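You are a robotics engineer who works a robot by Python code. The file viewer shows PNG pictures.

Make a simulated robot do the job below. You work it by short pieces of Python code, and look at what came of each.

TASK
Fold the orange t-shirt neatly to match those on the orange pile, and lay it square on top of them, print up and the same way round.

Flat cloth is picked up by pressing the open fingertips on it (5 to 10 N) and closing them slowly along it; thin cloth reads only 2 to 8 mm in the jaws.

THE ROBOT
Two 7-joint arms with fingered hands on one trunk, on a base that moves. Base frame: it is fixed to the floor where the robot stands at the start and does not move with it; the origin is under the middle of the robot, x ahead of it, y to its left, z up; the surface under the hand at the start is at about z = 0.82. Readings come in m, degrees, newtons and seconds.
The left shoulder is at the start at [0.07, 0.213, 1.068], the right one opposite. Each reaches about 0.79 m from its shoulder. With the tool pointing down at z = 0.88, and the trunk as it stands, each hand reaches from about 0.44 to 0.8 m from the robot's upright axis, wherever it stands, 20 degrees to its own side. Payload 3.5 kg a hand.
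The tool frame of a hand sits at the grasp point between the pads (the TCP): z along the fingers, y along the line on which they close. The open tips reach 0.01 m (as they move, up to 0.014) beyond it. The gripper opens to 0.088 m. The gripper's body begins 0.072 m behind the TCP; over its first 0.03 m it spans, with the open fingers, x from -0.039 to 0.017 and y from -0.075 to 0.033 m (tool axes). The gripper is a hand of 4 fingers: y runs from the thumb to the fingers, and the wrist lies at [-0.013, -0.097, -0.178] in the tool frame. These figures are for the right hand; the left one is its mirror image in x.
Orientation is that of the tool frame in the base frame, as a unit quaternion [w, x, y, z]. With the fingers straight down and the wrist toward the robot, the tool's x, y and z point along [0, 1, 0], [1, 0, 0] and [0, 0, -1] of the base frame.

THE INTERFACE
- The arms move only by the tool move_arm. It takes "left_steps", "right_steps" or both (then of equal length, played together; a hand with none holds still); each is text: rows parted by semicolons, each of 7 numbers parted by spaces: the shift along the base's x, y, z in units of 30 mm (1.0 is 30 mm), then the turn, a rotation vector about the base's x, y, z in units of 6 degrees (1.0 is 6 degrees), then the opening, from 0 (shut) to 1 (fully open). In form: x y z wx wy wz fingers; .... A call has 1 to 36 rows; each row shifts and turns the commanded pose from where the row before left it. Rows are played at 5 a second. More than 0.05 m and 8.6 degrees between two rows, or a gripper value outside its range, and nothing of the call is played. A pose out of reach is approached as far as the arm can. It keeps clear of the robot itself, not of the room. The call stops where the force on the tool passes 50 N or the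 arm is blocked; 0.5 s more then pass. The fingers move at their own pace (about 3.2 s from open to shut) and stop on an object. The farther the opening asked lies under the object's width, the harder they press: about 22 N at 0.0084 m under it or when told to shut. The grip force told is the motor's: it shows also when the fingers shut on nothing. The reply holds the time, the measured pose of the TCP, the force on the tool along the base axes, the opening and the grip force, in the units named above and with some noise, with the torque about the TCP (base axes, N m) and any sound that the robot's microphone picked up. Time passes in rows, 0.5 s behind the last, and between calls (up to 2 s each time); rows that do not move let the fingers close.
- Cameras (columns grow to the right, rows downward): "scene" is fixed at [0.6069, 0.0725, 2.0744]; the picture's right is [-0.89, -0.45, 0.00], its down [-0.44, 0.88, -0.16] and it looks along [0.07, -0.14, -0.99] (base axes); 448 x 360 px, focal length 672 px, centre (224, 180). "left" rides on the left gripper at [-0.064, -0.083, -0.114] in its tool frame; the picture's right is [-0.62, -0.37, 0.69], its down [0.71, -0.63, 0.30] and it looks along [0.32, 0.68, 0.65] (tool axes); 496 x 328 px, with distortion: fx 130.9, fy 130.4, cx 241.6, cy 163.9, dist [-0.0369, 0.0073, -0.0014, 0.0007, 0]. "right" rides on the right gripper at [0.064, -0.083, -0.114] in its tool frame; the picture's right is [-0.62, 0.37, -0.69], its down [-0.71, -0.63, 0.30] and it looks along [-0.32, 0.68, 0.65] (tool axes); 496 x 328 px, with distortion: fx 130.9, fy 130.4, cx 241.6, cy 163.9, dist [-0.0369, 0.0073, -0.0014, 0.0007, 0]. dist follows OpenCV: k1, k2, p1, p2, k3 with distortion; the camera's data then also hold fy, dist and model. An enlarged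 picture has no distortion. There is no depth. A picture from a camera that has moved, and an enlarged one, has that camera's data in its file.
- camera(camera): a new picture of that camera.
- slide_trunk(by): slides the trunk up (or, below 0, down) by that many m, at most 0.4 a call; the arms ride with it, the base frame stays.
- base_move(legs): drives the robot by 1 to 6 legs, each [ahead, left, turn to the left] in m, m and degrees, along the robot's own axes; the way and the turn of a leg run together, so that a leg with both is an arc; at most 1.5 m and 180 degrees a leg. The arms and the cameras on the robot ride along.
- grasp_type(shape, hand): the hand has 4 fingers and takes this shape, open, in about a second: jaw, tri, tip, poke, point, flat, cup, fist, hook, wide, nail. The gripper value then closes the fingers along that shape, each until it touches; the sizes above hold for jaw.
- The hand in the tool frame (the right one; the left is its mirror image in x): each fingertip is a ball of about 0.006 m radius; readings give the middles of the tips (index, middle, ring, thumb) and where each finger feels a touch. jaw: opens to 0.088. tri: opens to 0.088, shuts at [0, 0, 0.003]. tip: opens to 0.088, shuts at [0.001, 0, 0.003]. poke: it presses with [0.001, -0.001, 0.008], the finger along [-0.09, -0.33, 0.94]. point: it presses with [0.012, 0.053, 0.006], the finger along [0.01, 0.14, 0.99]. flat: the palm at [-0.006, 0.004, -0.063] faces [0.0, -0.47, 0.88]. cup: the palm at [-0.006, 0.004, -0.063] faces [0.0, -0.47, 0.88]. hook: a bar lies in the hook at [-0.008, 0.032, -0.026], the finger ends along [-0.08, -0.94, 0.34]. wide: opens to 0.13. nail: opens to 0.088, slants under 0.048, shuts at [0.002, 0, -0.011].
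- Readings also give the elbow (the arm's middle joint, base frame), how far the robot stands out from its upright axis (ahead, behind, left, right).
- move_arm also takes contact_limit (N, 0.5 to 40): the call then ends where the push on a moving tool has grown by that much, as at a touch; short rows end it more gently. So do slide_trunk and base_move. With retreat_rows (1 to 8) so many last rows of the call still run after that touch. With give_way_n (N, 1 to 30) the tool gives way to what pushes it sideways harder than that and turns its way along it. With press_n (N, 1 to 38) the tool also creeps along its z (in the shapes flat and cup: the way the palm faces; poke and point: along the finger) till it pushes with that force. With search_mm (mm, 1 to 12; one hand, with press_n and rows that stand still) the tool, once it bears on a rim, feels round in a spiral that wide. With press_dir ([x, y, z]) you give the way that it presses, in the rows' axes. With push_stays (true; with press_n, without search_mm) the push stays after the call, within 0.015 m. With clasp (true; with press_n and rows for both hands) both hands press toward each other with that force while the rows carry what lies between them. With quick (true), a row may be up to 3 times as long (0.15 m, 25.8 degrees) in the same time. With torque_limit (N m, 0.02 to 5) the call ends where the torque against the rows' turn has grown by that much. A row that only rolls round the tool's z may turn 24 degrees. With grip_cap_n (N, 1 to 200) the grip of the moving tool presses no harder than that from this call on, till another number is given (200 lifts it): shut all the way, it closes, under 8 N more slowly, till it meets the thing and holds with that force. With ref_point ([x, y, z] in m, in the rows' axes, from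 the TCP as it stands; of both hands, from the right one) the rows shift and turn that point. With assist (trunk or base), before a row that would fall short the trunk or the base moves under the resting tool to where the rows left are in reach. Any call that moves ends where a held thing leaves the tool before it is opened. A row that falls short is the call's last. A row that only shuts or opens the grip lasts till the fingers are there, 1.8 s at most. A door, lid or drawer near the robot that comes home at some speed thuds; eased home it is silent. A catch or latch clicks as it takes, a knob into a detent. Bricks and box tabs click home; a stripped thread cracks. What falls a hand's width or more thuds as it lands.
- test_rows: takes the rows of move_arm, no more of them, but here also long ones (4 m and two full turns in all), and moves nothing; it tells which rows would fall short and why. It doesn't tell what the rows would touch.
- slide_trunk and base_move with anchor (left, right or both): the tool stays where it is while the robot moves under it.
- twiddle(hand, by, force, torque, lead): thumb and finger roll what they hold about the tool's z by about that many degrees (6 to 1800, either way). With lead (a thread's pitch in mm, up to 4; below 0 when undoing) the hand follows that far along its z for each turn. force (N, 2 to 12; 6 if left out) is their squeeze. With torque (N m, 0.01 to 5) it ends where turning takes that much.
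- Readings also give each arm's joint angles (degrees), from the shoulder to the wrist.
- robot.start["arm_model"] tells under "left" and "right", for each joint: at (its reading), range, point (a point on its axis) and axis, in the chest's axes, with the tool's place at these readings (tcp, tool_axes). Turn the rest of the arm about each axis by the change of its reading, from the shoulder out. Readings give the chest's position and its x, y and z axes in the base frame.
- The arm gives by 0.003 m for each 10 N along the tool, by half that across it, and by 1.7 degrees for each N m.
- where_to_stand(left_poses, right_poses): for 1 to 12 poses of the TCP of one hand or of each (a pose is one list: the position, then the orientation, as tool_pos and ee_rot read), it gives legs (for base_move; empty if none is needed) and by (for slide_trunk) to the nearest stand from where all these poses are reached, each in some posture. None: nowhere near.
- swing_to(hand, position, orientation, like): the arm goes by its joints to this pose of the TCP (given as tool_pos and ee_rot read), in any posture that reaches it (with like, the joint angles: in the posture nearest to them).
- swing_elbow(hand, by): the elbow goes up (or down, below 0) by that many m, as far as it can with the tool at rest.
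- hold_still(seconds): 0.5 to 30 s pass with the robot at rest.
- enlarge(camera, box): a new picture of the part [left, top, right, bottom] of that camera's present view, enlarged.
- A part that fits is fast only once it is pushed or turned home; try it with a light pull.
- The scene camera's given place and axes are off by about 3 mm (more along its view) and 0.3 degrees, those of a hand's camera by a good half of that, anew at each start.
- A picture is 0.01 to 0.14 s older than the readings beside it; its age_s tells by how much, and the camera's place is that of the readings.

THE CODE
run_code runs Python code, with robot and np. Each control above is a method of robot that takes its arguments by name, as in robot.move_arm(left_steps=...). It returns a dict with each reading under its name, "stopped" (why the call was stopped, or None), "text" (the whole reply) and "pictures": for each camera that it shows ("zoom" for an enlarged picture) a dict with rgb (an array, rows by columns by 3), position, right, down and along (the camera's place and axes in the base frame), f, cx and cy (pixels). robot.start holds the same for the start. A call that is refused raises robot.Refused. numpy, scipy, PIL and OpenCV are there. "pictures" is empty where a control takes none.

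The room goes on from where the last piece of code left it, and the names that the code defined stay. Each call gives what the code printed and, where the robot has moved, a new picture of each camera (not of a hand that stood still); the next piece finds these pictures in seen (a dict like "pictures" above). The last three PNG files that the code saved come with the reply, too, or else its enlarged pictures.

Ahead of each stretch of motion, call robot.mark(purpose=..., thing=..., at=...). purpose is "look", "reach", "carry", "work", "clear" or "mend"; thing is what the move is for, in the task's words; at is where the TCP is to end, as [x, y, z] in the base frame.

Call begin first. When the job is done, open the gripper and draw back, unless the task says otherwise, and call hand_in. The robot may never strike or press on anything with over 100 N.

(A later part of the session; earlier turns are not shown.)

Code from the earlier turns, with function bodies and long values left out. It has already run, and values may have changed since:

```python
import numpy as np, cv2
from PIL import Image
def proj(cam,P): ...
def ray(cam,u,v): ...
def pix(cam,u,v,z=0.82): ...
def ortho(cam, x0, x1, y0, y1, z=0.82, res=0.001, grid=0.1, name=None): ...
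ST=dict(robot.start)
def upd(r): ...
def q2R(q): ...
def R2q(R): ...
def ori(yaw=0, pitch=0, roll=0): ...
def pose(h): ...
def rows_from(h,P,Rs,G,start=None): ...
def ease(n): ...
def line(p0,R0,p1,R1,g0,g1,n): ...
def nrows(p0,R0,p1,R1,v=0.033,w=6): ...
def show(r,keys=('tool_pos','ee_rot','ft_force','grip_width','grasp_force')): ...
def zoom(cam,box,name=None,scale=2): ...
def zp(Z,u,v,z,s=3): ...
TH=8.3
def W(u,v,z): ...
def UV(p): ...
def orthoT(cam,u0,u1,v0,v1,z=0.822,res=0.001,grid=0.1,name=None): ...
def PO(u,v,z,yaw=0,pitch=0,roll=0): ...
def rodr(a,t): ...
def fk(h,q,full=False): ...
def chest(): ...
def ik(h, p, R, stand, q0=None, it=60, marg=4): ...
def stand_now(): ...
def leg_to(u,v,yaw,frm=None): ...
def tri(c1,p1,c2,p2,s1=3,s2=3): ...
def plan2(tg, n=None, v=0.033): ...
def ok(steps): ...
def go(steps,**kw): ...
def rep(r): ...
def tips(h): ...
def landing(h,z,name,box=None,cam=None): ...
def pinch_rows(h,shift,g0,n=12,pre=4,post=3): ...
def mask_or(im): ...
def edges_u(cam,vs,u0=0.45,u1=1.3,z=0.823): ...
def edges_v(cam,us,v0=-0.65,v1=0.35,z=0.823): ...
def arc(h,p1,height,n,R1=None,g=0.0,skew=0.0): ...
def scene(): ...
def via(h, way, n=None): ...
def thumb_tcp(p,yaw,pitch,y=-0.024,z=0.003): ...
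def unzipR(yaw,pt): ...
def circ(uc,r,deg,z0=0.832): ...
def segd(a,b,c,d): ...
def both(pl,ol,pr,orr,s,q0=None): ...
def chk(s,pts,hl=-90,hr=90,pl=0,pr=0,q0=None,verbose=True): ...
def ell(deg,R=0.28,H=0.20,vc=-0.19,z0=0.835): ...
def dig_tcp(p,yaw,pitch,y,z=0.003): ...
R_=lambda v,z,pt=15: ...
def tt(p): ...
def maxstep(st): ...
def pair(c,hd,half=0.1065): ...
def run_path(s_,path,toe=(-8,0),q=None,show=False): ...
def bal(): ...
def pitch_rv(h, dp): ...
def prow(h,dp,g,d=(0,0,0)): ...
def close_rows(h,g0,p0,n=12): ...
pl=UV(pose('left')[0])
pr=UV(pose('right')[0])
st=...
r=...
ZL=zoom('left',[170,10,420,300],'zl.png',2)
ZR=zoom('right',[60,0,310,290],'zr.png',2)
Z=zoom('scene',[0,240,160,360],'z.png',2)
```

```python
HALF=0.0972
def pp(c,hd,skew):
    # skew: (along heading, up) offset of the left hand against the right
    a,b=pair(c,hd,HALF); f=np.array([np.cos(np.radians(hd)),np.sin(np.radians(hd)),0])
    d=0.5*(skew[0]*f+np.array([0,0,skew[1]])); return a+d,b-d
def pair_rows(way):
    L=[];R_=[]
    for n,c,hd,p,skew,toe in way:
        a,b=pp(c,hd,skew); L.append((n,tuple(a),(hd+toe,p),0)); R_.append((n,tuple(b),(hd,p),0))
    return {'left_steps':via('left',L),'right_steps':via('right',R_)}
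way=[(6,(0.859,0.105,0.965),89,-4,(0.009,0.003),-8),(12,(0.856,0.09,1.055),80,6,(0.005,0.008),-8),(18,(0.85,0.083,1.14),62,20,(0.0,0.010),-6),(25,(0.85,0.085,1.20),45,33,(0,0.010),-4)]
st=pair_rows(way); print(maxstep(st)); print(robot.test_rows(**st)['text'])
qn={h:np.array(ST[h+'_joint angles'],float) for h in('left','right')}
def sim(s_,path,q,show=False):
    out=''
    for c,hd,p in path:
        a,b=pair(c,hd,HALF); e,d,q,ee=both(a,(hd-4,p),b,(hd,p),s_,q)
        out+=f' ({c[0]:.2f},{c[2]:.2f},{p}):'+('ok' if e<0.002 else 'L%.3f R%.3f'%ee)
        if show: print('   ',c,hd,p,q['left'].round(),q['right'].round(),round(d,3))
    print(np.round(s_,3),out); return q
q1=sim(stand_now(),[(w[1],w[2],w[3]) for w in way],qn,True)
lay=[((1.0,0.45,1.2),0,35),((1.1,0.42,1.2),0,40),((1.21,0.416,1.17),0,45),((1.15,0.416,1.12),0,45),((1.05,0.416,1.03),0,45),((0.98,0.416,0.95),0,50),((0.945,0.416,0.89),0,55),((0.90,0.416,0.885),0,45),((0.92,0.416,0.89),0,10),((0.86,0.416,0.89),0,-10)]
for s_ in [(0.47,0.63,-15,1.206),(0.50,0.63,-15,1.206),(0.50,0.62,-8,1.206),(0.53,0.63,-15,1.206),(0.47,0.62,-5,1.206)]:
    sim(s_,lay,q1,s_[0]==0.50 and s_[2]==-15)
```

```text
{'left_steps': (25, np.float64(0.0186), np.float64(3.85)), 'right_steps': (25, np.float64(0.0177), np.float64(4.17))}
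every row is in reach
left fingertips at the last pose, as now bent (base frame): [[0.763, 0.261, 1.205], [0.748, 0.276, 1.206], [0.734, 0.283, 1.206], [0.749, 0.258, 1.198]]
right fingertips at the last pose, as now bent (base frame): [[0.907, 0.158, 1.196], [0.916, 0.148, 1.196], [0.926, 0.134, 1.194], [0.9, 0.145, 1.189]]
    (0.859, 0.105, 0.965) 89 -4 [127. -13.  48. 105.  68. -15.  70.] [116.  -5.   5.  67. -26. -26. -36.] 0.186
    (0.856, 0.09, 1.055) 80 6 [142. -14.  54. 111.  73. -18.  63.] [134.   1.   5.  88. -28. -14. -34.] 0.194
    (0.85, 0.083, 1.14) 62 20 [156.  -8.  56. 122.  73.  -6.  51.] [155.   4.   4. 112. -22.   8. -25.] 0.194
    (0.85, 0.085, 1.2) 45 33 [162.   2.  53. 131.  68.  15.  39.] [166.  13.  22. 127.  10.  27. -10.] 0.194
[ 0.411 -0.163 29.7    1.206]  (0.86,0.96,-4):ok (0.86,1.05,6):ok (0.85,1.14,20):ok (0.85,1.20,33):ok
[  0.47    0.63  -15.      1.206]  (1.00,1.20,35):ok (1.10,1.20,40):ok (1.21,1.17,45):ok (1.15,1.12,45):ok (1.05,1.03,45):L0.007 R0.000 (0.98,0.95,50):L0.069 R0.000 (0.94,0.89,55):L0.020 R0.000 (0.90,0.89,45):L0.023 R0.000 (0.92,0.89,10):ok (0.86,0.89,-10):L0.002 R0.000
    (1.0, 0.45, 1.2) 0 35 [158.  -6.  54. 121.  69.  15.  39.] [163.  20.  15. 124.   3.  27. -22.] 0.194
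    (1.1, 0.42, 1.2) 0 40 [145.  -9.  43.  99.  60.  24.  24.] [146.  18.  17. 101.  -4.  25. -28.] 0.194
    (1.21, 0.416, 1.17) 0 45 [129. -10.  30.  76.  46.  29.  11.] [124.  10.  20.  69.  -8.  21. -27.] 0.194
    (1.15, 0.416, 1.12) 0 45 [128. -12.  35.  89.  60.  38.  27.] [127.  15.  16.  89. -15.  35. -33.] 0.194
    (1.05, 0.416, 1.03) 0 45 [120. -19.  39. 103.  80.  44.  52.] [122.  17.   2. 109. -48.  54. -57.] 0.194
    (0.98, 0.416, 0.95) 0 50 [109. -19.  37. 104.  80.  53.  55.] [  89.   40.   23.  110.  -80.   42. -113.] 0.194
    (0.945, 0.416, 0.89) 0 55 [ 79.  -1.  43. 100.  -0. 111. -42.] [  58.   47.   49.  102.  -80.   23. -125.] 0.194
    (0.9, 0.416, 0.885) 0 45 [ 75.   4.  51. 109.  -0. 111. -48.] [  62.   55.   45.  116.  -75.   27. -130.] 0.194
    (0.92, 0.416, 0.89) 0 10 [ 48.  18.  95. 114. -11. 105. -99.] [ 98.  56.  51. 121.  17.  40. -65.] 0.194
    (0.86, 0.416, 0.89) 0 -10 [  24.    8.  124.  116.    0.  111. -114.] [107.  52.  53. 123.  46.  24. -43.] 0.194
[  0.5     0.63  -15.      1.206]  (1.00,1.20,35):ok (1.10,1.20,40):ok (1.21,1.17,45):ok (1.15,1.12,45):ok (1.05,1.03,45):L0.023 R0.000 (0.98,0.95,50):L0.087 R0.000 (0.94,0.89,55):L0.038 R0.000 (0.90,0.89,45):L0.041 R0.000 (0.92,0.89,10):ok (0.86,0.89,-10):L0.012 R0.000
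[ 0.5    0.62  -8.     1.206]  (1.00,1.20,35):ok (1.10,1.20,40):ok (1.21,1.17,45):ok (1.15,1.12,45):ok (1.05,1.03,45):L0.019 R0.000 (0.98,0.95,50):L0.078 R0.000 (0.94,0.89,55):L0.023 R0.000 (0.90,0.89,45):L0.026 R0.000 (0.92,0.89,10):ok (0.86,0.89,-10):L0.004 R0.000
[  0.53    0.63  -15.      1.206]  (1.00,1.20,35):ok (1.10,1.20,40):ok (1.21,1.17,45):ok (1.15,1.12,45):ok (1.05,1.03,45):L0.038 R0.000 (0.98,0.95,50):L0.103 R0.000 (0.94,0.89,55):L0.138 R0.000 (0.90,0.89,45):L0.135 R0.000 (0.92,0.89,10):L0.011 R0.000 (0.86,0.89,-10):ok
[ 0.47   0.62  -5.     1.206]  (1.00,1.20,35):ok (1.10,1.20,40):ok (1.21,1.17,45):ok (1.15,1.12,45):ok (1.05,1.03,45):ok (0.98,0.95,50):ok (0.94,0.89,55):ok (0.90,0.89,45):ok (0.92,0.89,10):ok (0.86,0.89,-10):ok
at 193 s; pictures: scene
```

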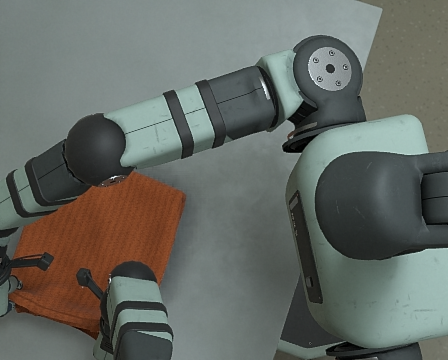

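```python
lay=[((1.0,0.45,1.2),0,35),((1.1,0.42,1.2),0,40),((1.215,0.416,1.17),0,45),((1.15,0.416,1.12),0,45),((1.05,0.416,1.03),0,42),((0.98,0.416,0.95),0,42),((0.945,0.416,0.89),0,45),((0.90,0.416,0.885),0,45),((0.92,0.416,0.885),0,10),((0.86,0.416,0.885),0,-15)]
for s_ in [(u0,v0,yw,cz) for (u0,v0) in ((0.41,0.60),(0.44,0.62),(0.47,0.62)) for yw in (-12,-5,2) for cz in (1.206,1.14)]:
    sim(s_,lay,q1)
sim((0.44,0.62,-5,1.206),lay,q1,True)
```

```text
[  0.41    0.6   -12.      1.206]  (1.00,1.20,35):ok (1.10,1.20,40):ok (1.22,1.17,45):L0.000 R0.002 (1.15,1.12,45):ok (1.05,1.03,42):ok (0.98,0.95,42):L0.008 R0.000 (0.94,0.89,45):L0.034 R0.000 (0.90,0.89,45):L0.063 R0.009 (0.92,0.89,10):ok (0.86,0.89,-15):ok
[  0.41   0.6  -12.     1.14]  (1.00,1.20,35):ok (1.10,1.20,40):ok (1.22,1.17,45):L0.000 R0.008 (1.15,1.12,45):ok (1.05,1.03,42):ok (0.98,0.95,42):L0.002 R0.000 (0.94,0.89,45):L0.037 R0.000 (0.90,0.89,45):L0.063 R0.000 (0.92,0.89,10):ok (0.86,0.89,-15):ok
[ 0.41   0.6   -5.     1.206]  (1.00,1.20,35):ok (1.10,1.20,40):ok (1.22,1.17,45):ok (1.15,1.12,45):ok (1.05,1.03,42):ok (0.98,0.95,42):ok (0.94,0.89,45):ok (0.90,0.89,45):ok (0.92,0.89,10):ok (0.86,0.89,-15):L0.051 R0.000
[ 0.41  0.6  -5.    1.14]  (1.00,1.20,35):ok (1.10,1.20,40):ok (1.22,1.17,45):L0.005 R0.000 (1.15,1.12,45):ok (1.05,1.03,42):ok (0.98,0.95,42):ok (0.94,0.89,45):ok (0.90,0.89,45):ok (0.92,0.89,10):ok (0.86,0.89,-15):L0.014 R0.000
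[0.41  0.6   2.    1.206]  (1.00,1.20,35):ok (1.10,1.20,40):ok (1.22,1.17,45):L0.026 R0.000 (1.15,1.12,45):ok (1.05,1.03,42):ok (0.98,0.95,42):ok (0.94,0.89,45):ok (0.90,0.89,45):ok (0.92,0.89,10):ok (0.86,0.89,-15):ok
[0.41 0.6  2.   1.14]  (1.00,1.20,35):ok (1.10,1.20,40):ok (1.22,1.17,45):L0.031 R0.000 (1.15,1.12,45):ok (1.05,1.03,42):ok (0.98,0.95,42):ok (0.94,0.89,45):ok (0.90,0.89,45):ok (0.92,0.89,10):ok (0.86,0.89,-15):ok
[  0.44    0.62  -12.      1.206]  (1.00,1.20,35):ok (1.10,1.20,40):ok (1.22,1.17,45):ok (1.15,1.12,45):ok (1.05,1.03,42):ok (0.98,0.95,42):L0.026 R0.000 (0.94,0.89,45):L0.051 R0.000 (0.90,0.89,45):L0.079 R0.000 (0.92,0.89,10):ok (0.86,0.89,-15):ok
[  0.44   0.62 -12.     1.14]  (1.00,1.20,35):ok (1.10,1.20,40):ok (1.22,1.17,45):ok (1.15,1.12,45):ok (1.05,1.03,42):ok (0.98,0.95,42):L0.020 R0.000 (0.94,0.89,45):L0.054 R0.000 (0.90,0.89,45):L0.080 R0.000 (0.92,0.89,10):ok (0.86,0.89,-15):ok
[ 0.44   0.62  -5.     1.206]  (1.00,1.20,35):ok (1.10,1.20,40):ok (1.22,1.17,45):ok (1.15,1.12,45):ok (1.05,1.03,42):ok (0.98,0.95,42):L0.016 R0.000 (0.94,0.89,45):ok (0.90,0.89,45):ok (0.92,0.89,10):ok (0.86,0.89,-15):ok
[ 0.44  0.62 -5.    1.14]  (1.00,1.20,35):ok (1.10,1.20,40):ok (1.22,1.17,45):ok (1.15,1.12,45):ok (1.05,1.03,42):ok (0.98,0.95,42):L0.017 R0.000 (0.94,0.89,45):L0.045 R0.000 (0.90,0.89,45):L0.073 R0.000 (0.92,0.89,10):ok (0.86,0.89,-15):ok
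[0.44  0.62  2.    1.206]  (1.00,1.20,35):ok (1.10,1.20,40):ok (1.22,1.17,45):L0.013 R0.000 (1.15,1.12,45):ok (1.05,1.03,42):ok (0.98,0.95,42):ok (0.94,0.89,45):ok (0.90,0.89,45):ok (0.92,0.89,10):ok (0.86,0.89,-15):ok
[0.44 0.62 2.   1.14]  (1.00,1.20,35):ok (1.10,1.20,40):ok (1.22,1.17,45):L0.018 R0.000 (1.15,1.12,45):ok (1.05,1.03,42):ok (0.98,0.95,42):ok (0.94,0.89,45):ok (0.90,0.89,45):ok (0.92,0.89,10):ok (0.86,0.89,-15):L0.009 R0.000
[  0.47    0.62  -12.      1.206]  (1.00,1.20,35):ok (1.10,1.20,40):ok (1.22,1.17,45):ok (1.15,1.12,45):ok (1.05,1.03,42):ok (0.98,0.95,42):L0.043 R0.000 (0.94,0.89,45):L0.071 R0.000 (0.90,0.89,45):L0.097 R0.000 (0.92,0.89,10):ok (0.86,0.89,-15):ok
[  0.47   0.62 -12.     1.14]  (1.00,1.20,35):ok (1.10,1.20,40):ok (1.22,1.17,45):ok (1.15,1.12,45):ok (1.05,1.03,42):ok (0.98,0.95,42):L0.035 R0.000 (0.94,0.89,45):L0.071 R0.000 (0.90,0.89,45):L0.096 R0.000 (0.92,0.89,10):ok (0.86,0.89,-15):ok
[ 0.47   0.62  -5.     1.206]  (1.00,1.20,35):ok (1.10,1.20,40):ok (1.22,1.17,45):ok (1.15,1.12,45):ok (1.05,1.03,42):ok (0.98,0.95,42):L0.035 R0.000 (0.94,0.89,45):ok (0.90,0.89,45):ok (0.92,0.89,10):ok (0.86,0.89,-15):ok
[ 0.47  0.62 -5.    1.14]  (1.00,1.20,35):ok (1.10,1.20,40):ok (1.22,1.17,45):ok (1.15,1.12,45):ok (1.05,1.03,42):ok (0.98,0.95,42):L0.033 R0.000 (0.94,0.89,45):L0.064 R0.000 (0.90,0.89,45):L0.090 R0.000 (0.92,0.89,10):ok (0.86,0.89,-15):ok
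[0.47  0.62  2.    1.206]  (1.00,1.20,35):ok (1.10,1.20,40):ok (1.22,1.17,45):ok (1.15,1.12,45):ok (1.05,1.03,42):ok (0.98,0.95,42):ok (0.94,0.89,45):ok (0.90,0.89,45):ok (0.92,0.89,10):ok (0.86,0.89,-15):ok
[0.47 0.62 2.   1.14]  (1.00,1.20,35):ok (1.10,1.20,40):ok (1.22,1.17,45):ok (1.15,1.12,45):ok (1.05,1.03,42):ok (0.98,0.95,42):ok (0.94,0.89,45):ok (0.90,0.89,45):ok (0.92,0.89,10):ok (0.86,0.89,-15):L0.025 R0.000
    (1.0, 0.45, 1.2) 0 35 [149.  -9.  52. 103.  58.  20.  20.] [163.  23.   9. 119.   6.  26. -22.] 0.194
    (1.1, 0.42, 1.2) 0 40 [135. -15.  43.  76.  47.  21.   6.] [146.  23.  11.  96.  -2.  23. -27.] 0.194
    (1.215, 0.416, 1.17) 0 45 [107. -19.  41.  30.  33.  19. -23.] [120.  16.  16.  59.  -7.  16. -25.] 0.194
    (1.15, 0.416, 1.12) 0 45 [115. -13.  46.  63.  42.  38.  -8.] [126.  21.  12.  83. -13.  32. -31.] 0.194
    (1.05, 0.416, 1.03) 0 42 [108. -13.  54.  82.  66.  56.  14.] [125.  25.   1. 105. -33.  49. -47.] 0.194
    (0.98, 0.416, 0.95) 0 42 [ 97. -19.  50.  85.  80.  63.  33.] [108.  22. -10. 109. -75.  60. -75.] 0.194
    (0.945, 0.416, 0.89) 0 45 [ 67.  -7.  74.  81.  80. 103.   6.] [  81.   46.   23.  104.  -80.   43. -109.] 0.194
    (0.9, 0.416, 0.885) 0 45 [ 62.  -2.  75.  92.  62. 111. -13.] [  67.   57.   39.  112.  -80.   33. -124.] 0.194
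    (0.92, 0.416, 0.885) 0 10 [ 48.  -1. 121.  89.  77.  90. -43.] [102.  61.  45. 116.  16.  38. -62.] 0.194
    (0.86, 0.416, 0.885) 0 -15 [  25.  -12.  143.   96.   27.  107. -115.] [110.  54.  48. 114.  48.  16. -41.] 0.194
[ 0.44   0.62  -5.     1.206]  (1.00,1.20,35):ok (1.10,1.20,40):ok (1.22,1.17,45):ok (1.15,1.12,45):ok (1.05,1.03,42):ok (0.98,0.95,42):L0.016 R0.000 (0.94,0.89,45):ok (0.90,0.89,45):ok (0.92,0.89,10):ok (0.86,0.89,-15):ok
at 193 s; pictures: none, as the robot has not moved
```

```python
def sim(s_,path,q,show=False,toe=(-15,0)):
    out=''
    for c,hd,p in path:
        a,b=pair(c,hd,HALF); e,d,q,ee=both(a,(hd+toe[0],p),b,(hd+toe[1],p),s_,q)
        out+=f' ({c[0]:.2f},{c[2]:.2f},{p}):'+('ok' if e<0.002 else 'L%.3f R%.3f'%ee)
        if show: print('   ',c,hd,p,q['left'].round(),q['right'].round(),round(d,3))
    print(np.round(s_,3),out); return q
lay=[((1.0,0.45,1.2),0,35),((1.1,0.42,1.2),0,40),((1.215,0.416,1.17),0,42),((1.15,0.416,1.12),0,40),((1.05,0.416,1.03),0,35),((0.98,0.416,0.95),0,35),((0.945,0.416,0.89),0,35),((0.90,0.416,0.885),0,35),((0.92,0.416,0.885),0,10),((0.86,0.416,0.885),0,-15)]
for s_ in [(0.43,0.62,-8,1.206),(0.43,0.62,-3,1.206),(0.45,0.62,-3,1.206)]: sim(s_,lay,q1,s_[2]==-3 and s_[0]==0.43)
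way=[(6,(0.859,0.105,0.965),89,-4,(0.009,0.003),-8),(12,(0.856,0.09,1.055),80,6,(0.005,0.008),-9),(18,(0.855,0.083,1.14),60,20,(0.0,0.010),-11),(26,(0.87,0.07,1.20),35,33,(0,0.010),-13)]
st=pair_rows(way); print(maxstep(st))
robot.mark(purpose='carry',thing='folded orange t-shirt',at=[float(x) for x in W(*pp(way[-1][1],35,(0,0.01))[1])])
if ok(st): r=go(st)
L=robot.camera(camera='left')['pictures']['left']; Rr=robot.camera(camera='right')['pictures']['right']
Image.fromarray(L['rgb']).resize((992,656),Image.LANCZOS).save('l.png'); Image.fromarray(Rr['rgb']).resize((992,656),Image.LANCZOS).save('r.png')
Z=zoom('scene',[0,200,200,360],'z.png',2)
```

```text
[ 0.43   0.62  -8.     1.206]  (1.00,1.20,35):ok (1.10,1.20,40):ok (1.22,1.17,42):ok (1.15,1.12,40):ok (1.05,1.03,35):ok (0.98,0.95,35):ok (0.94,0.89,35):ok (0.90,0.89,35):ok (0.92,0.89,10):ok (0.86,0.89,-15):ok
    (1.0, 0.45, 1.2) 0 35 [145.   0.  52. 104.  44.  26.   3.] [163.  25.   7. 119.   6.  26. -23.] 0.194
    (1.1, 0.42, 1.2) 0 40 [132.  -7.  45.  78.  32.  24. -10.] [146.  24.  10.  95.  -2.  22. -28.] 0.194
    (1.215, 0.416, 1.17) 0 42 [105. -18.  34.  24.  18.   4. -25.] [120.  17.  16.  56.  -5.  11. -24.] 0.194
    (1.15, 0.416, 1.12) 0 40 [117. -11.  39.  63.  23.  26. -16.] [128.  22.  12.  81.  -8.  25. -29.] 0.194
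    (1.05, 0.416, 1.03) 0 35 [117. -10.  44.  87.  36.  43.  -4.] [130.  28.   4. 105. -18.  40. -39.] 0.194
    (0.98, 0.416, 0.95) 0 35 [106. -13.  47.  94.  51.  60.   8.] [117.  29.  -5. 112. -48.  53. -61.] 0.194
    (0.945, 0.416, 0.89) 0 35 [ 94. -15.  46.  92.  57.  69.  13.] [101.  28.  -7. 108. -71.  57. -77.] 0.194
    (0.9, 0.416, 0.885) 0 35 [ 81. -10.  60.  95.  80.  83.  18.] [  93.   44.    5.  116.  -80.   49. -104.] 0.194
    (0.92, 0.416, 0.885) 0 10 [99. -8. 57. 93. 54. 40. -2.] [122.  36.   6. 116.  -6.  37. -42.] 0.194
    (0.86, 0.416, 0.885) 0 -15 [99. -8. 65. 88. 62. 12. -6.] [129.  30.   7. 115.  14.   9. -27.] 0.194
[ 0.43   0.62  -3.     1.206]  (1.00,1.20,35):ok (1.10,1.20,40):ok (1.22,1.17,42):ok (1.15,1.12,40):ok (1.05,1.03,35):ok (0.98,0.95,35):ok (0.94,0.89,35):ok (0.90,0.89,35):ok (0.92,0.89,10):ok (0.86,0.89,-15):ok
[ 0.45   0.62  -3.     1.206]  (1.00,1.20,35):ok (1.10,1.20,40):ok (1.22,1.17,42):ok (1.15,1.12,40):ok (1.05,1.03,35):ok (0.98,0.95,35):ok (0.94,0.89,35):ok (0.90,0.89,35):ok (0.92,0.89,10):ok (0.86,0.89,-15):ok
{'left_steps': (26, np.float64(0.0186), np.float64(4.99)), 'right_steps': (26, np.float64(0.0177), np.float64(4.69))}
t 199.0 stopped: None
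  left [0.8142 0.15   1.2047] yaw/roll/pitch [22.   0.  33.2] F [0.0, -0.5, -0.9] w 0.0 gf 22.3
  right [ 0.9252 -0.0101  1.1955] yaw/roll/pitch [35.  -0.4 33.1] F [-0.8, -0.1, -0.5] w 0.0 gf 21.7
   ["left joints allow a turn about the tool's z of: [190.0, -120.0]", "right joints allow a turn about the tool's z of: [220.0, -190.0]"]
at 201 s; pictures: scene, right, left, l.png, r.png, z.png
```

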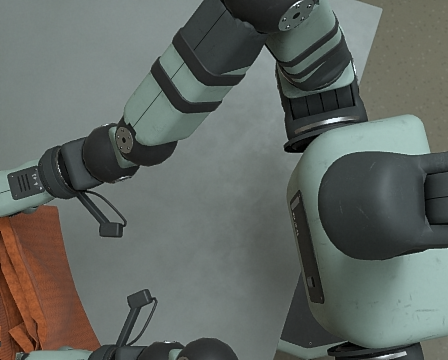

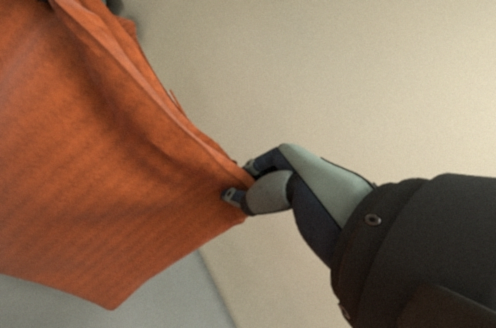

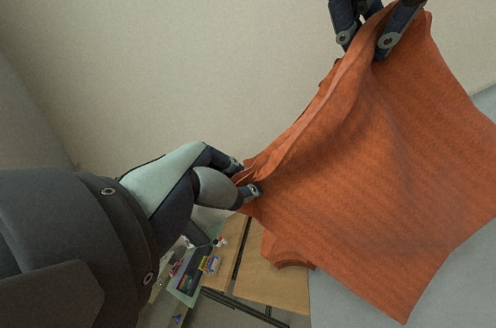

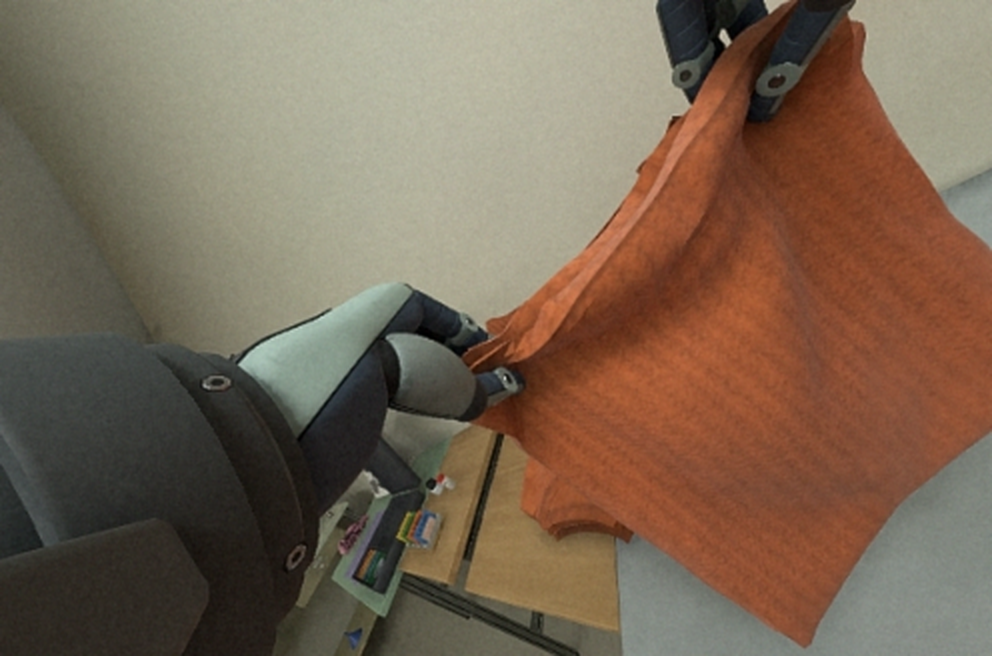

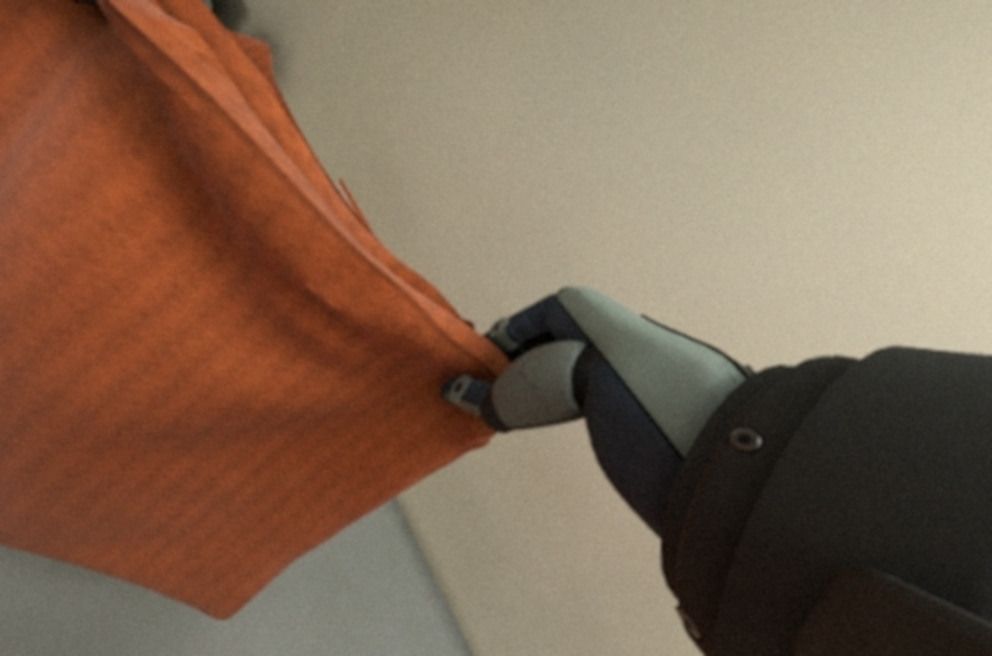

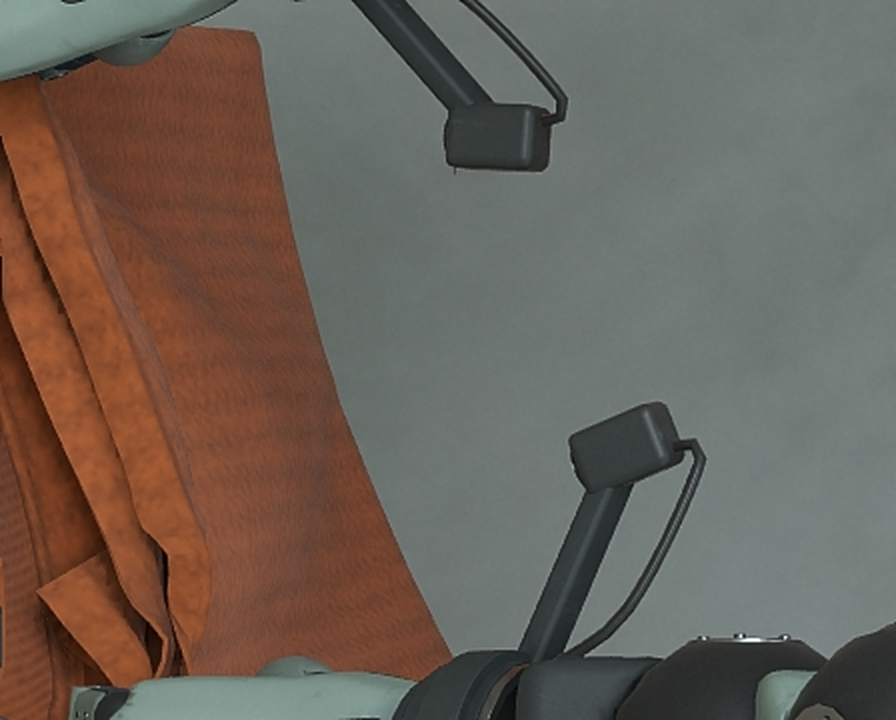

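```python
print('right bottom corner',tri(Z,(258,34),Rr,(222,617),2,2))
def on_plane(cam,px,py,s,p0,n):
    d=ray(cam,(px+.5)/s-.5,(py+.5)/s-.5); t=np.dot(p0-cam['position'],n)/np.dot(d,n); return cam['position']+t*d
c=(pose('left')[0]+pose('right')[0])/2; f=W(np.cos(np.radians(35)),np.sin(np.radians(35)),0); lft=np.cross([0,0,1],f)
for off in (-0.01,0,0.01):
    for nm,cam,p in (('L corner',L,(810,645)),('L mid',L,(905,497)),('R corner',Rr,(222,617))):
        P=on_plane(cam,*p,2,c+off*f,f)-c; print(off,nm,round(P@lft,3),round(P[2],3),end=' | ')
    print()
x,y,hd=ST['robot x, y, heading']; legs=[]; frm=(x,y,hd)
for (u,v,yw) in [(0.26,0.10,15),(0.26,0.45,2),(0.44,0.625,-5)]:
    legs.append(leg_to(u,v,yw,frm)); w=W(u,v,0); frm=(w[0],w[1],TH+yw)
print(np.round(legs,3))
```

```text
right bottom corner (array([ 0.9342, -0.0561,  0.9036]), 0.0102)
-0.01 L corner 0.124 -0.346 | -0.01 L mid -0.009 -0.287 | -0.01 R corner -0.142 -0.315 | 
0 L corner 0.128 -0.377 | 0 L mid -0.015 -0.312 | 0 R corner -0.151 -0.344 | 
0.01 L corner 0.133 -0.407 | 0.01 L mid -0.02 -0.338 | 0.01 R corner -0.16 -0.373 | 
[[ -0.039   0.301 -14.7  ]
 [  0.052   0.347 -13.   ]
 [  0.175   0.18   -7.   ]]
at 201 s; pictures: none, as the robot has not moved
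```

```python
robot.mark(purpose='carry',thing='folded orange t-shirt',at=[float(x) for x in W(0.95,0.455,1.235)])
r=upd(robot.slide_trunk(by=0.04)); rep(r)
r=upd(robot.base_move(legs=legs)); rep(r); print(stand_now())
L=robot.camera(camera='left')['pictures']['left']; Rr=robot.camera(camera='right')['pictures']['right']
Image.fromarray(L['rgb']).resize((992,656),Image.LANCZOS).save('l.png'); Image.fromarray(Rr['rgb']).resize((992,656),Image.LANCZOS).save('r.png')
```

```text
t 202.0 stopped: None
  left [0.8138 0.1509 1.2439] yaw/roll/pitch [22.  -0.  33.1] F [0.1, -0.1, -1.0] w 0.0 gf 22.1
  right [ 0.9256 -0.009   1.2352] yaw/roll/pitch [34.9 -0.4 33. ] F [-0.9, 0.0, -0.6] w 0.0 gf 22.1
t 208.3 stopped: None
  left [0.9604 0.6422 1.2443] yaw/roll/pitch [-13.1  -0.1  33.2] F [-1.0, -0.2, -0.3] w 0.0 gf 21.8
  right [0.9599 0.4469 1.2352] yaw/roll/pitch [-0.1 -0.1 32.9] F [-0.4, 0.8, -0.4] w 0.0 gf 21.6
(np.float64(0.4541831117787081), np.float64(0.6174026570845073), -5.700000000000001, 1.2455)
at 209 s; pictures: scene, right, left, l.png, r.png
```

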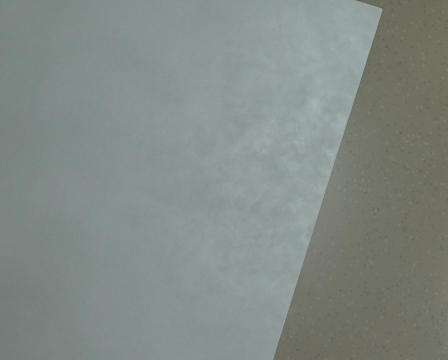

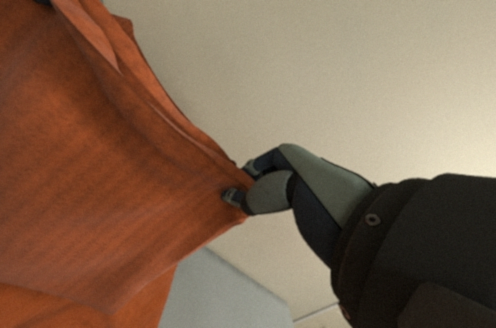

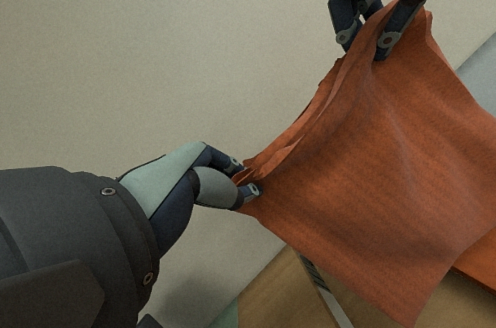

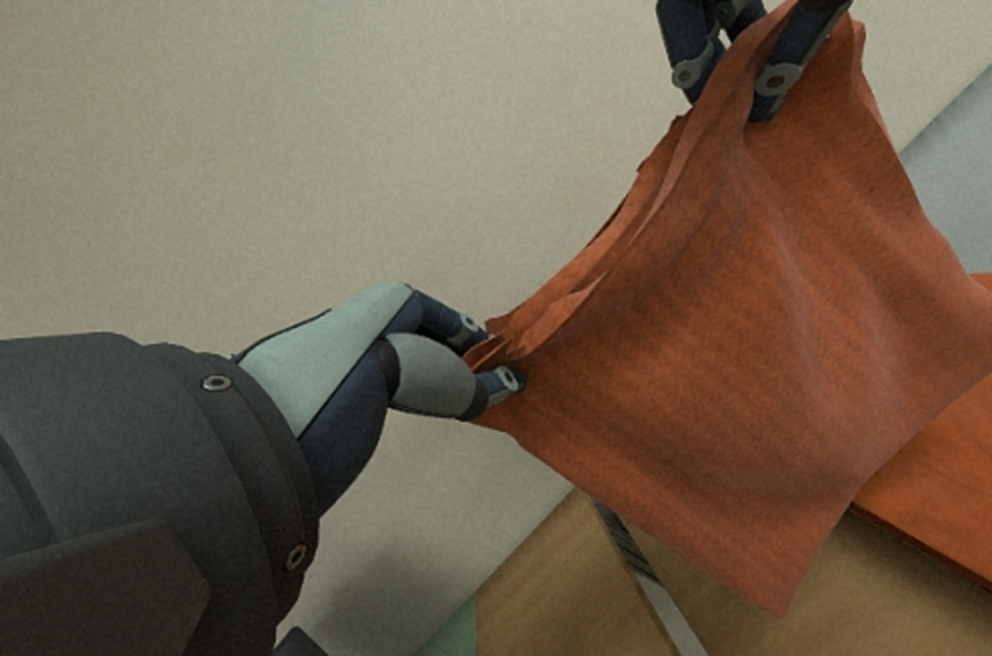

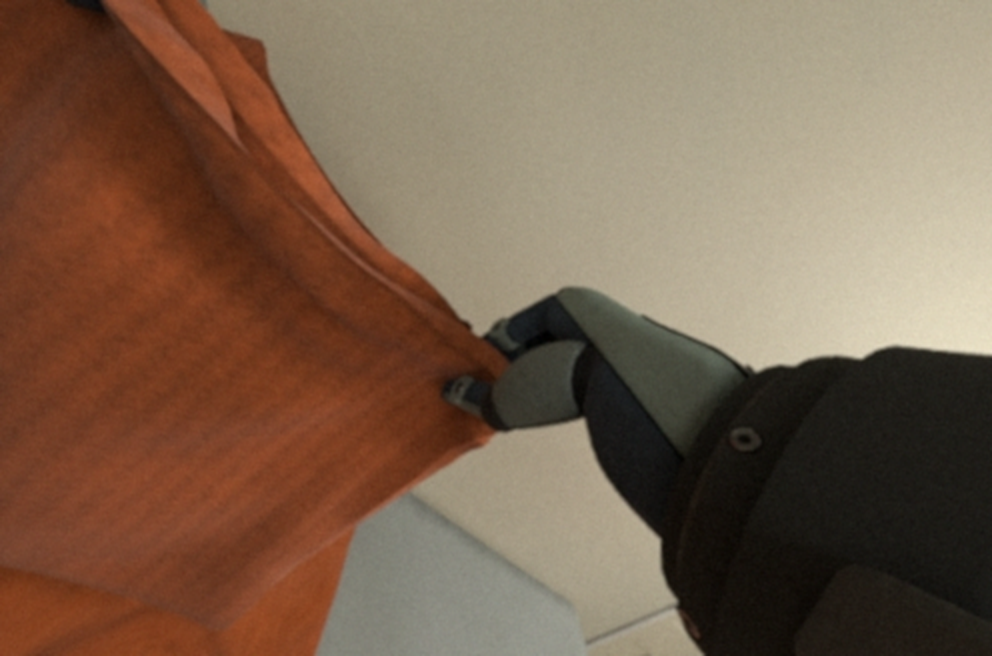

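```python
L=robot.camera(camera='left')['pictures']['left']; Rr=robot.camera(camera='right')['pictures']['right']
a=orthoT(L,0.75,1.35,0.15,0.80,0.82,0.001,0.05); b=orthoT(Rr,0.75,1.35,0.05,0.70,0.82,0.001,0.05)
Image.fromarray(np.hstack([a,b])).save('o1.png')
ZL=zoom('left',[270,180,496,328],'zl.png',2); ZR=zoom('right',[0,200,300,328],'zr.png',2)
print(UV(L['position']),UV(Rr['position']))
```

```text
[0.8156 0.6088 1.296 ] [0.8263 0.5112 1.2859]
at 210 s; pictures: o1.png, zl.png, zr.png
```

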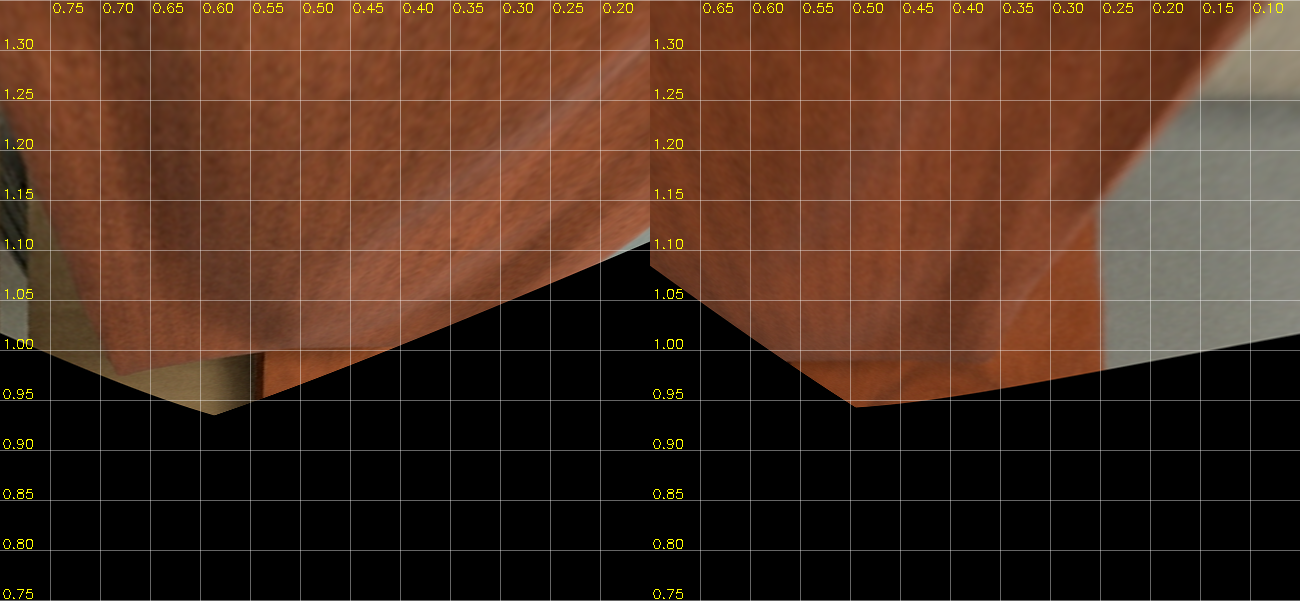

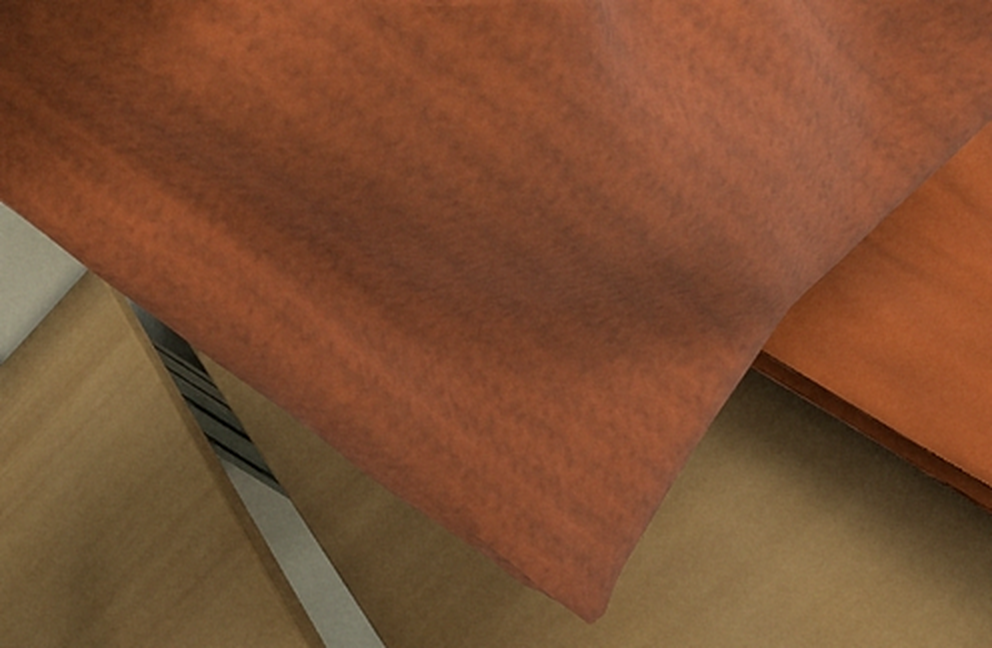

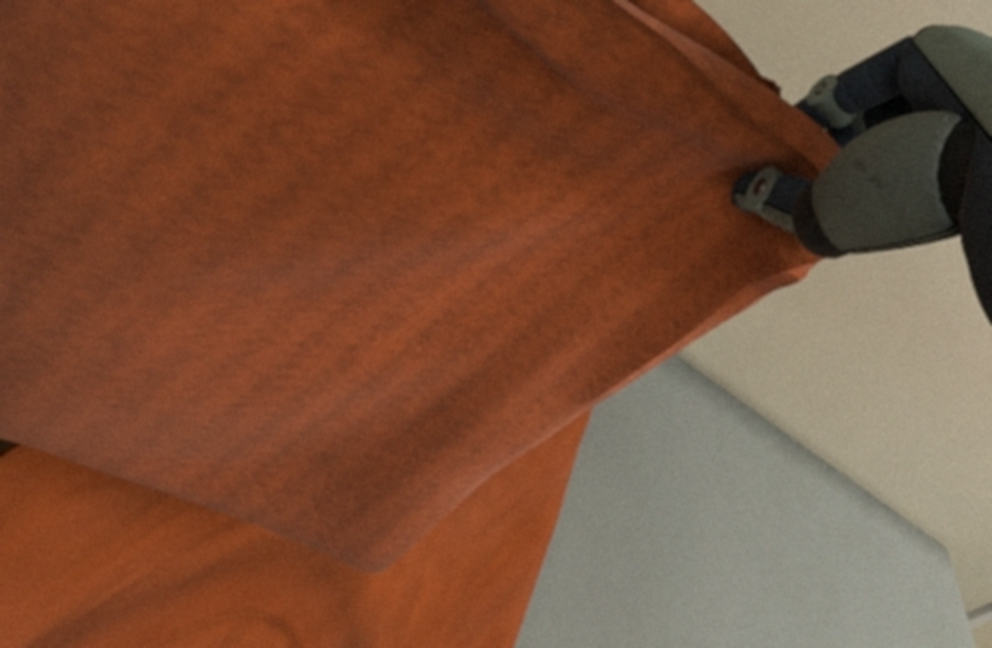

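```python
def pair_rows(way):
    L_=[];R_=[]
    for n,c,hd,p,skew,toe in way:
        a,b=pp(c,hd,skew); L_.append((n,tuple(a),(hd+toe,p),0)); R_.append((n,tuple(b),(hd,p),0))
    return {'left_steps':via('left',L_),'right_steps':via('right',R_)}
full=[(8,(1.185,0.42,1.205),0,42,(0,0.011),-13),(11,(1.222,0.42,1.18),0,44,(0,0.011),-13),(13,(1.215,0.42,1.158),0,44,(0,0.011),-13),(17,(1.14,0.416,1.125),0,44,(-0.004,0.009),-13),(22,(1.05,0.413,1.04),0,44,(-0.008,0.005),-15),(27,(0.985,0.412,0.955),0,45,(-0.01,0.001),-17),(32,(0.952,0.412,0.892),0,50,(-0.011,-0.002),-18),(35,(0.90,0.412,0.89),0,45,(-0.011,-0.002),-18)]
print(robot.test_rows(**pair_rows(full))['text'])
way=[(18,(1.18,0.42,1.21),0,42,(0,0.011),-13)]
st=pair_rows(way); print(maxstep(st))
```

```text
every row is in reach
left fingertips at the last pose, as now bent (base frame): [[0.817, 0.625, 0.891], [0.818, 0.638, 0.89], [0.815, 0.654, 0.889], [0.806, 0.628, 0.883]]
right fingertips at the last pose, as now bent (base frame): [[0.856, 0.448, 0.892], [0.856, 0.432, 0.892], [0.855, 0.417, 0.891], [0.846, 0.442, 0.884]]
{'left_steps': (18, np.float64(0.0211), np.float64(0.73)), 'right_steps': (18, np.float64(0.0211), np.float64(0.76))}
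at 210 s; pictures: scene
```

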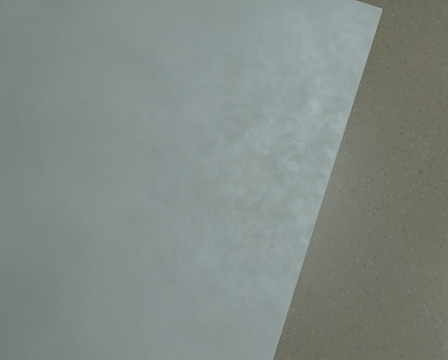

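```python
robot.mark(purpose='carry',thing='folded orange t-shirt',at=[float(x) for x in W(1.18,0.323,1.205)])
r=go(st); print(stand_now())
L=robot.camera(camera='left')['pictures']['left']; Rr=robot.camera(camera='right')['pictures']['right']
Image.fromarray(L['rgb']).resize((992,656),Image.LANCZOS).save('l.png'); Image.fromarray(Rr['rgb']).resize((992,656),Image.LANCZOS).save('r.png')
a=orthoT(L,1.05,1.35,0.15,0.70,0.875,0.0008,0.05); b=orthoT(Rr,1.05,1.35,0.15,0.70,0.875,0.0008,0.05)
Image.fromarray(np.vstack([a,b])).save('o1.png'); print(UV(L['position']),UV(Rr['position']))
```

```text
t 214.9 stopped: None
  left [1.1789 0.5168 1.2153] yaw/roll/pitch [-12.8   0.   42.2] F [-0.3, 0.2, -1.0] w 0.0 gf 22.3
  right [1.1801 0.3223 1.2037] yaw/roll/pitch [ 0.1  0.3 42.1] F [-0.6, 0.2, -0.9] w 0.0 gf 22.2
   ["left joints allow a turn about the tool's z of: [80.0, -40.0]", "right joints allow a turn about the tool's z of: [80.0, -70.0]"]
(np.float64(0.454168676158608), np.float64(0.6173037045056003), -5.700000000000001, 1.2458)
[1.0294 0.4849 1.2463] [1.041  0.3863 1.233 ]
at 215 s; pictures: scene, right, left, l.png, r.png, o1.png
```

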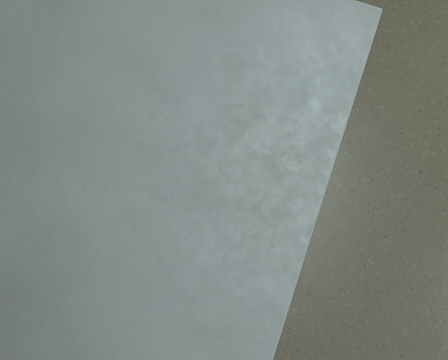

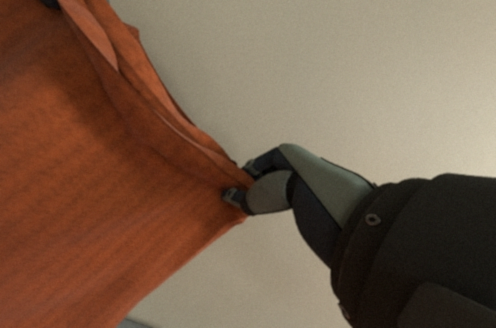

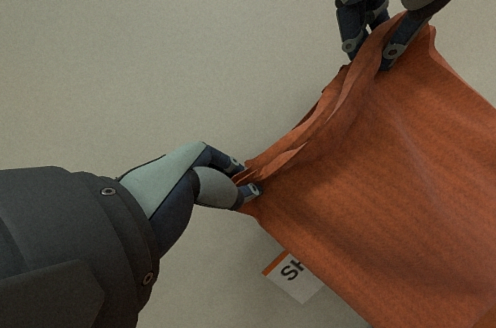

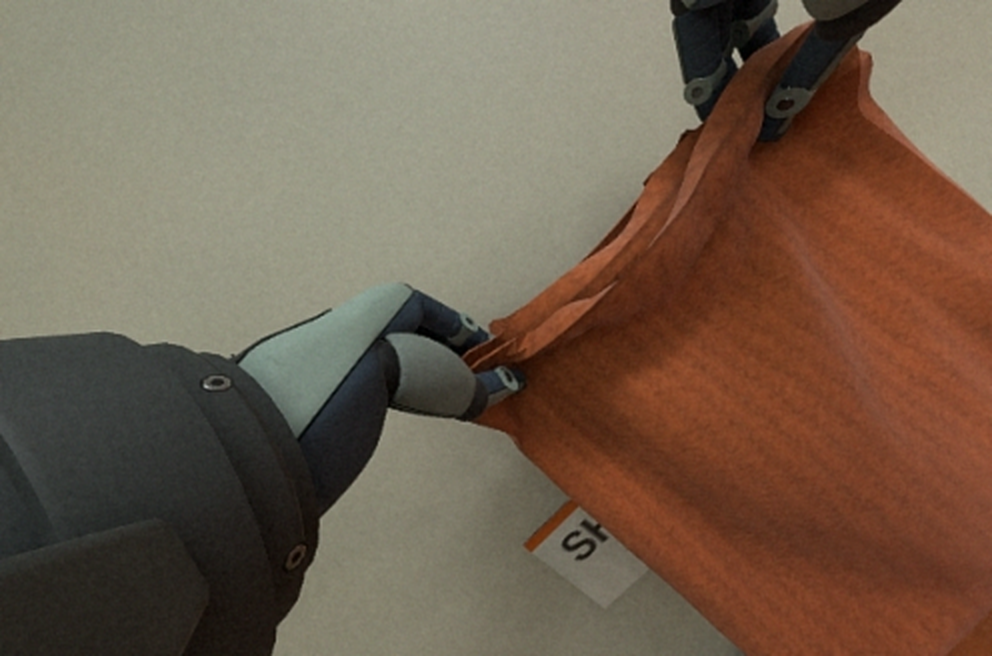

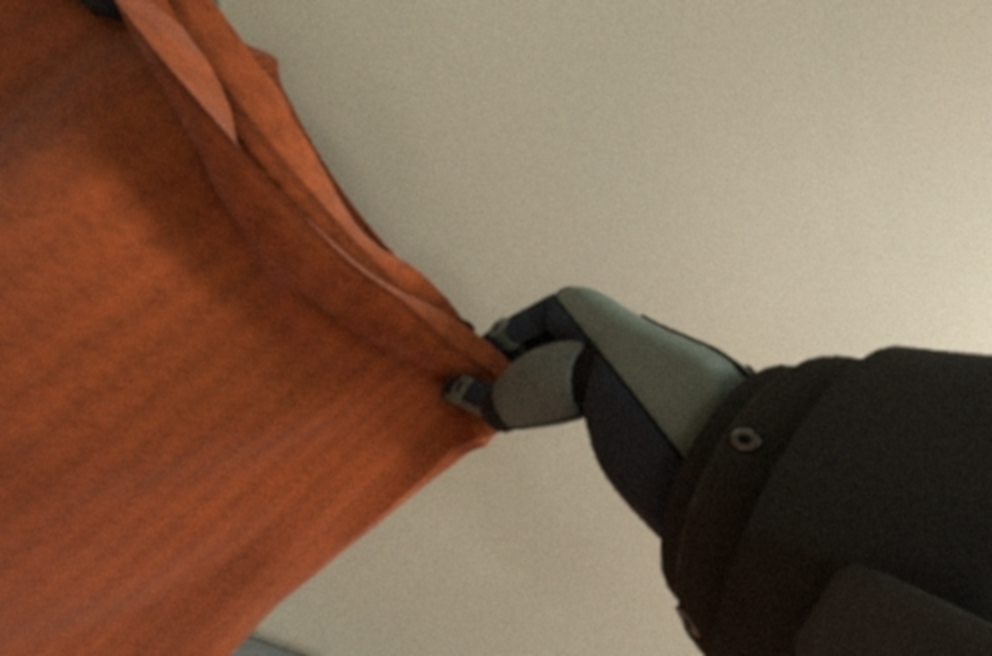

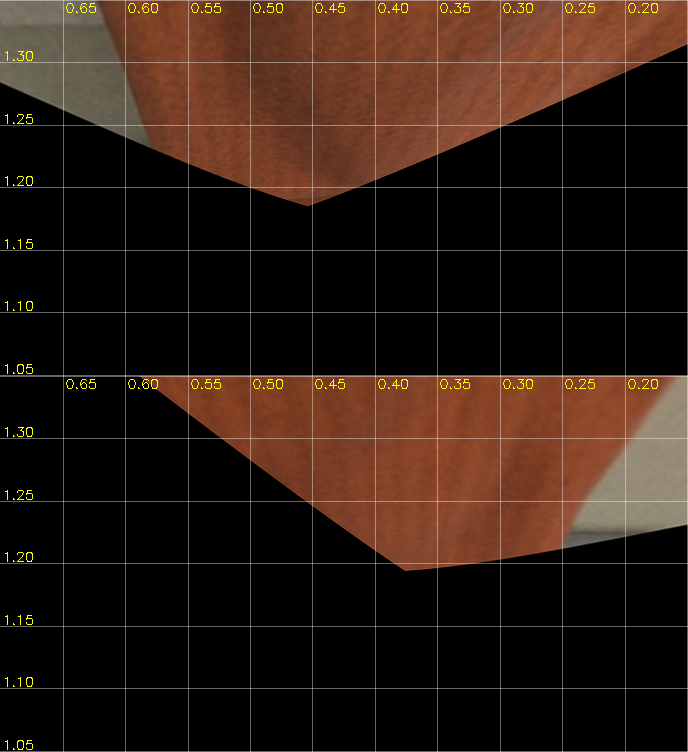

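```python
way=[(6,(1.217,0.414,1.198),0,45,(-0.002,0.011),-12),(11,(1.222,0.413,1.166),0,45,(-0.003,0.011),-12)]
st=pair_rows(way)
robot.mark(purpose='carry',thing='folded orange t-shirt onto the orange pile',at=[float(x) for x in W(1.222,0.316,1.16)])
if ok(st): r=go(st,contact_limit=5)
L=robot.camera(camera='left')['pictures']['left']; Rr=robot.camera(camera='right')['pictures']['right']
Image.fromarray(L['rgb']).resize((992,656),Image.LANCZOS).save('l.png'); Image.fromarray(Rr['rgb']).resize((992,656),Image.LANCZOS).save('r.png')
a=orthoT(L,1.15,1.35,0.15,0.70,0.875,0.0006,0.05); b=orthoT(Rr,1.15,1.35,0.15,0.70,0.875,0.0006,0.05)
Image.fromarray(np.vstack([a,b])).save('o1.png'); print(UV(L['position']),UV(Rr['position']))
```

```text
t 219.3 stopped: None
  left [1.2213 0.509  1.172 ] yaw/roll/pitch [-12.2   0.1  44.8] F [0.1, 0.3, -0.9] w 0.0 gf 22.1
  right [1.2232 0.3155 1.1603] yaw/roll/pitch [-0.  -0.4 45.1] F [-0.7, 0.5, -0.8] w 0.0 gf 22.2
   ["left joints allow a turn about the tool's z of: [60.0, -30.0]", "right joints allow a turn about the tool's z of: [70.0, -40.0]"]
[1.071  0.4762 1.1954] [1.0828 0.3806 1.1815]
at 220 s; pictures: scene, right, left, l.png, r.png, o1.png
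```

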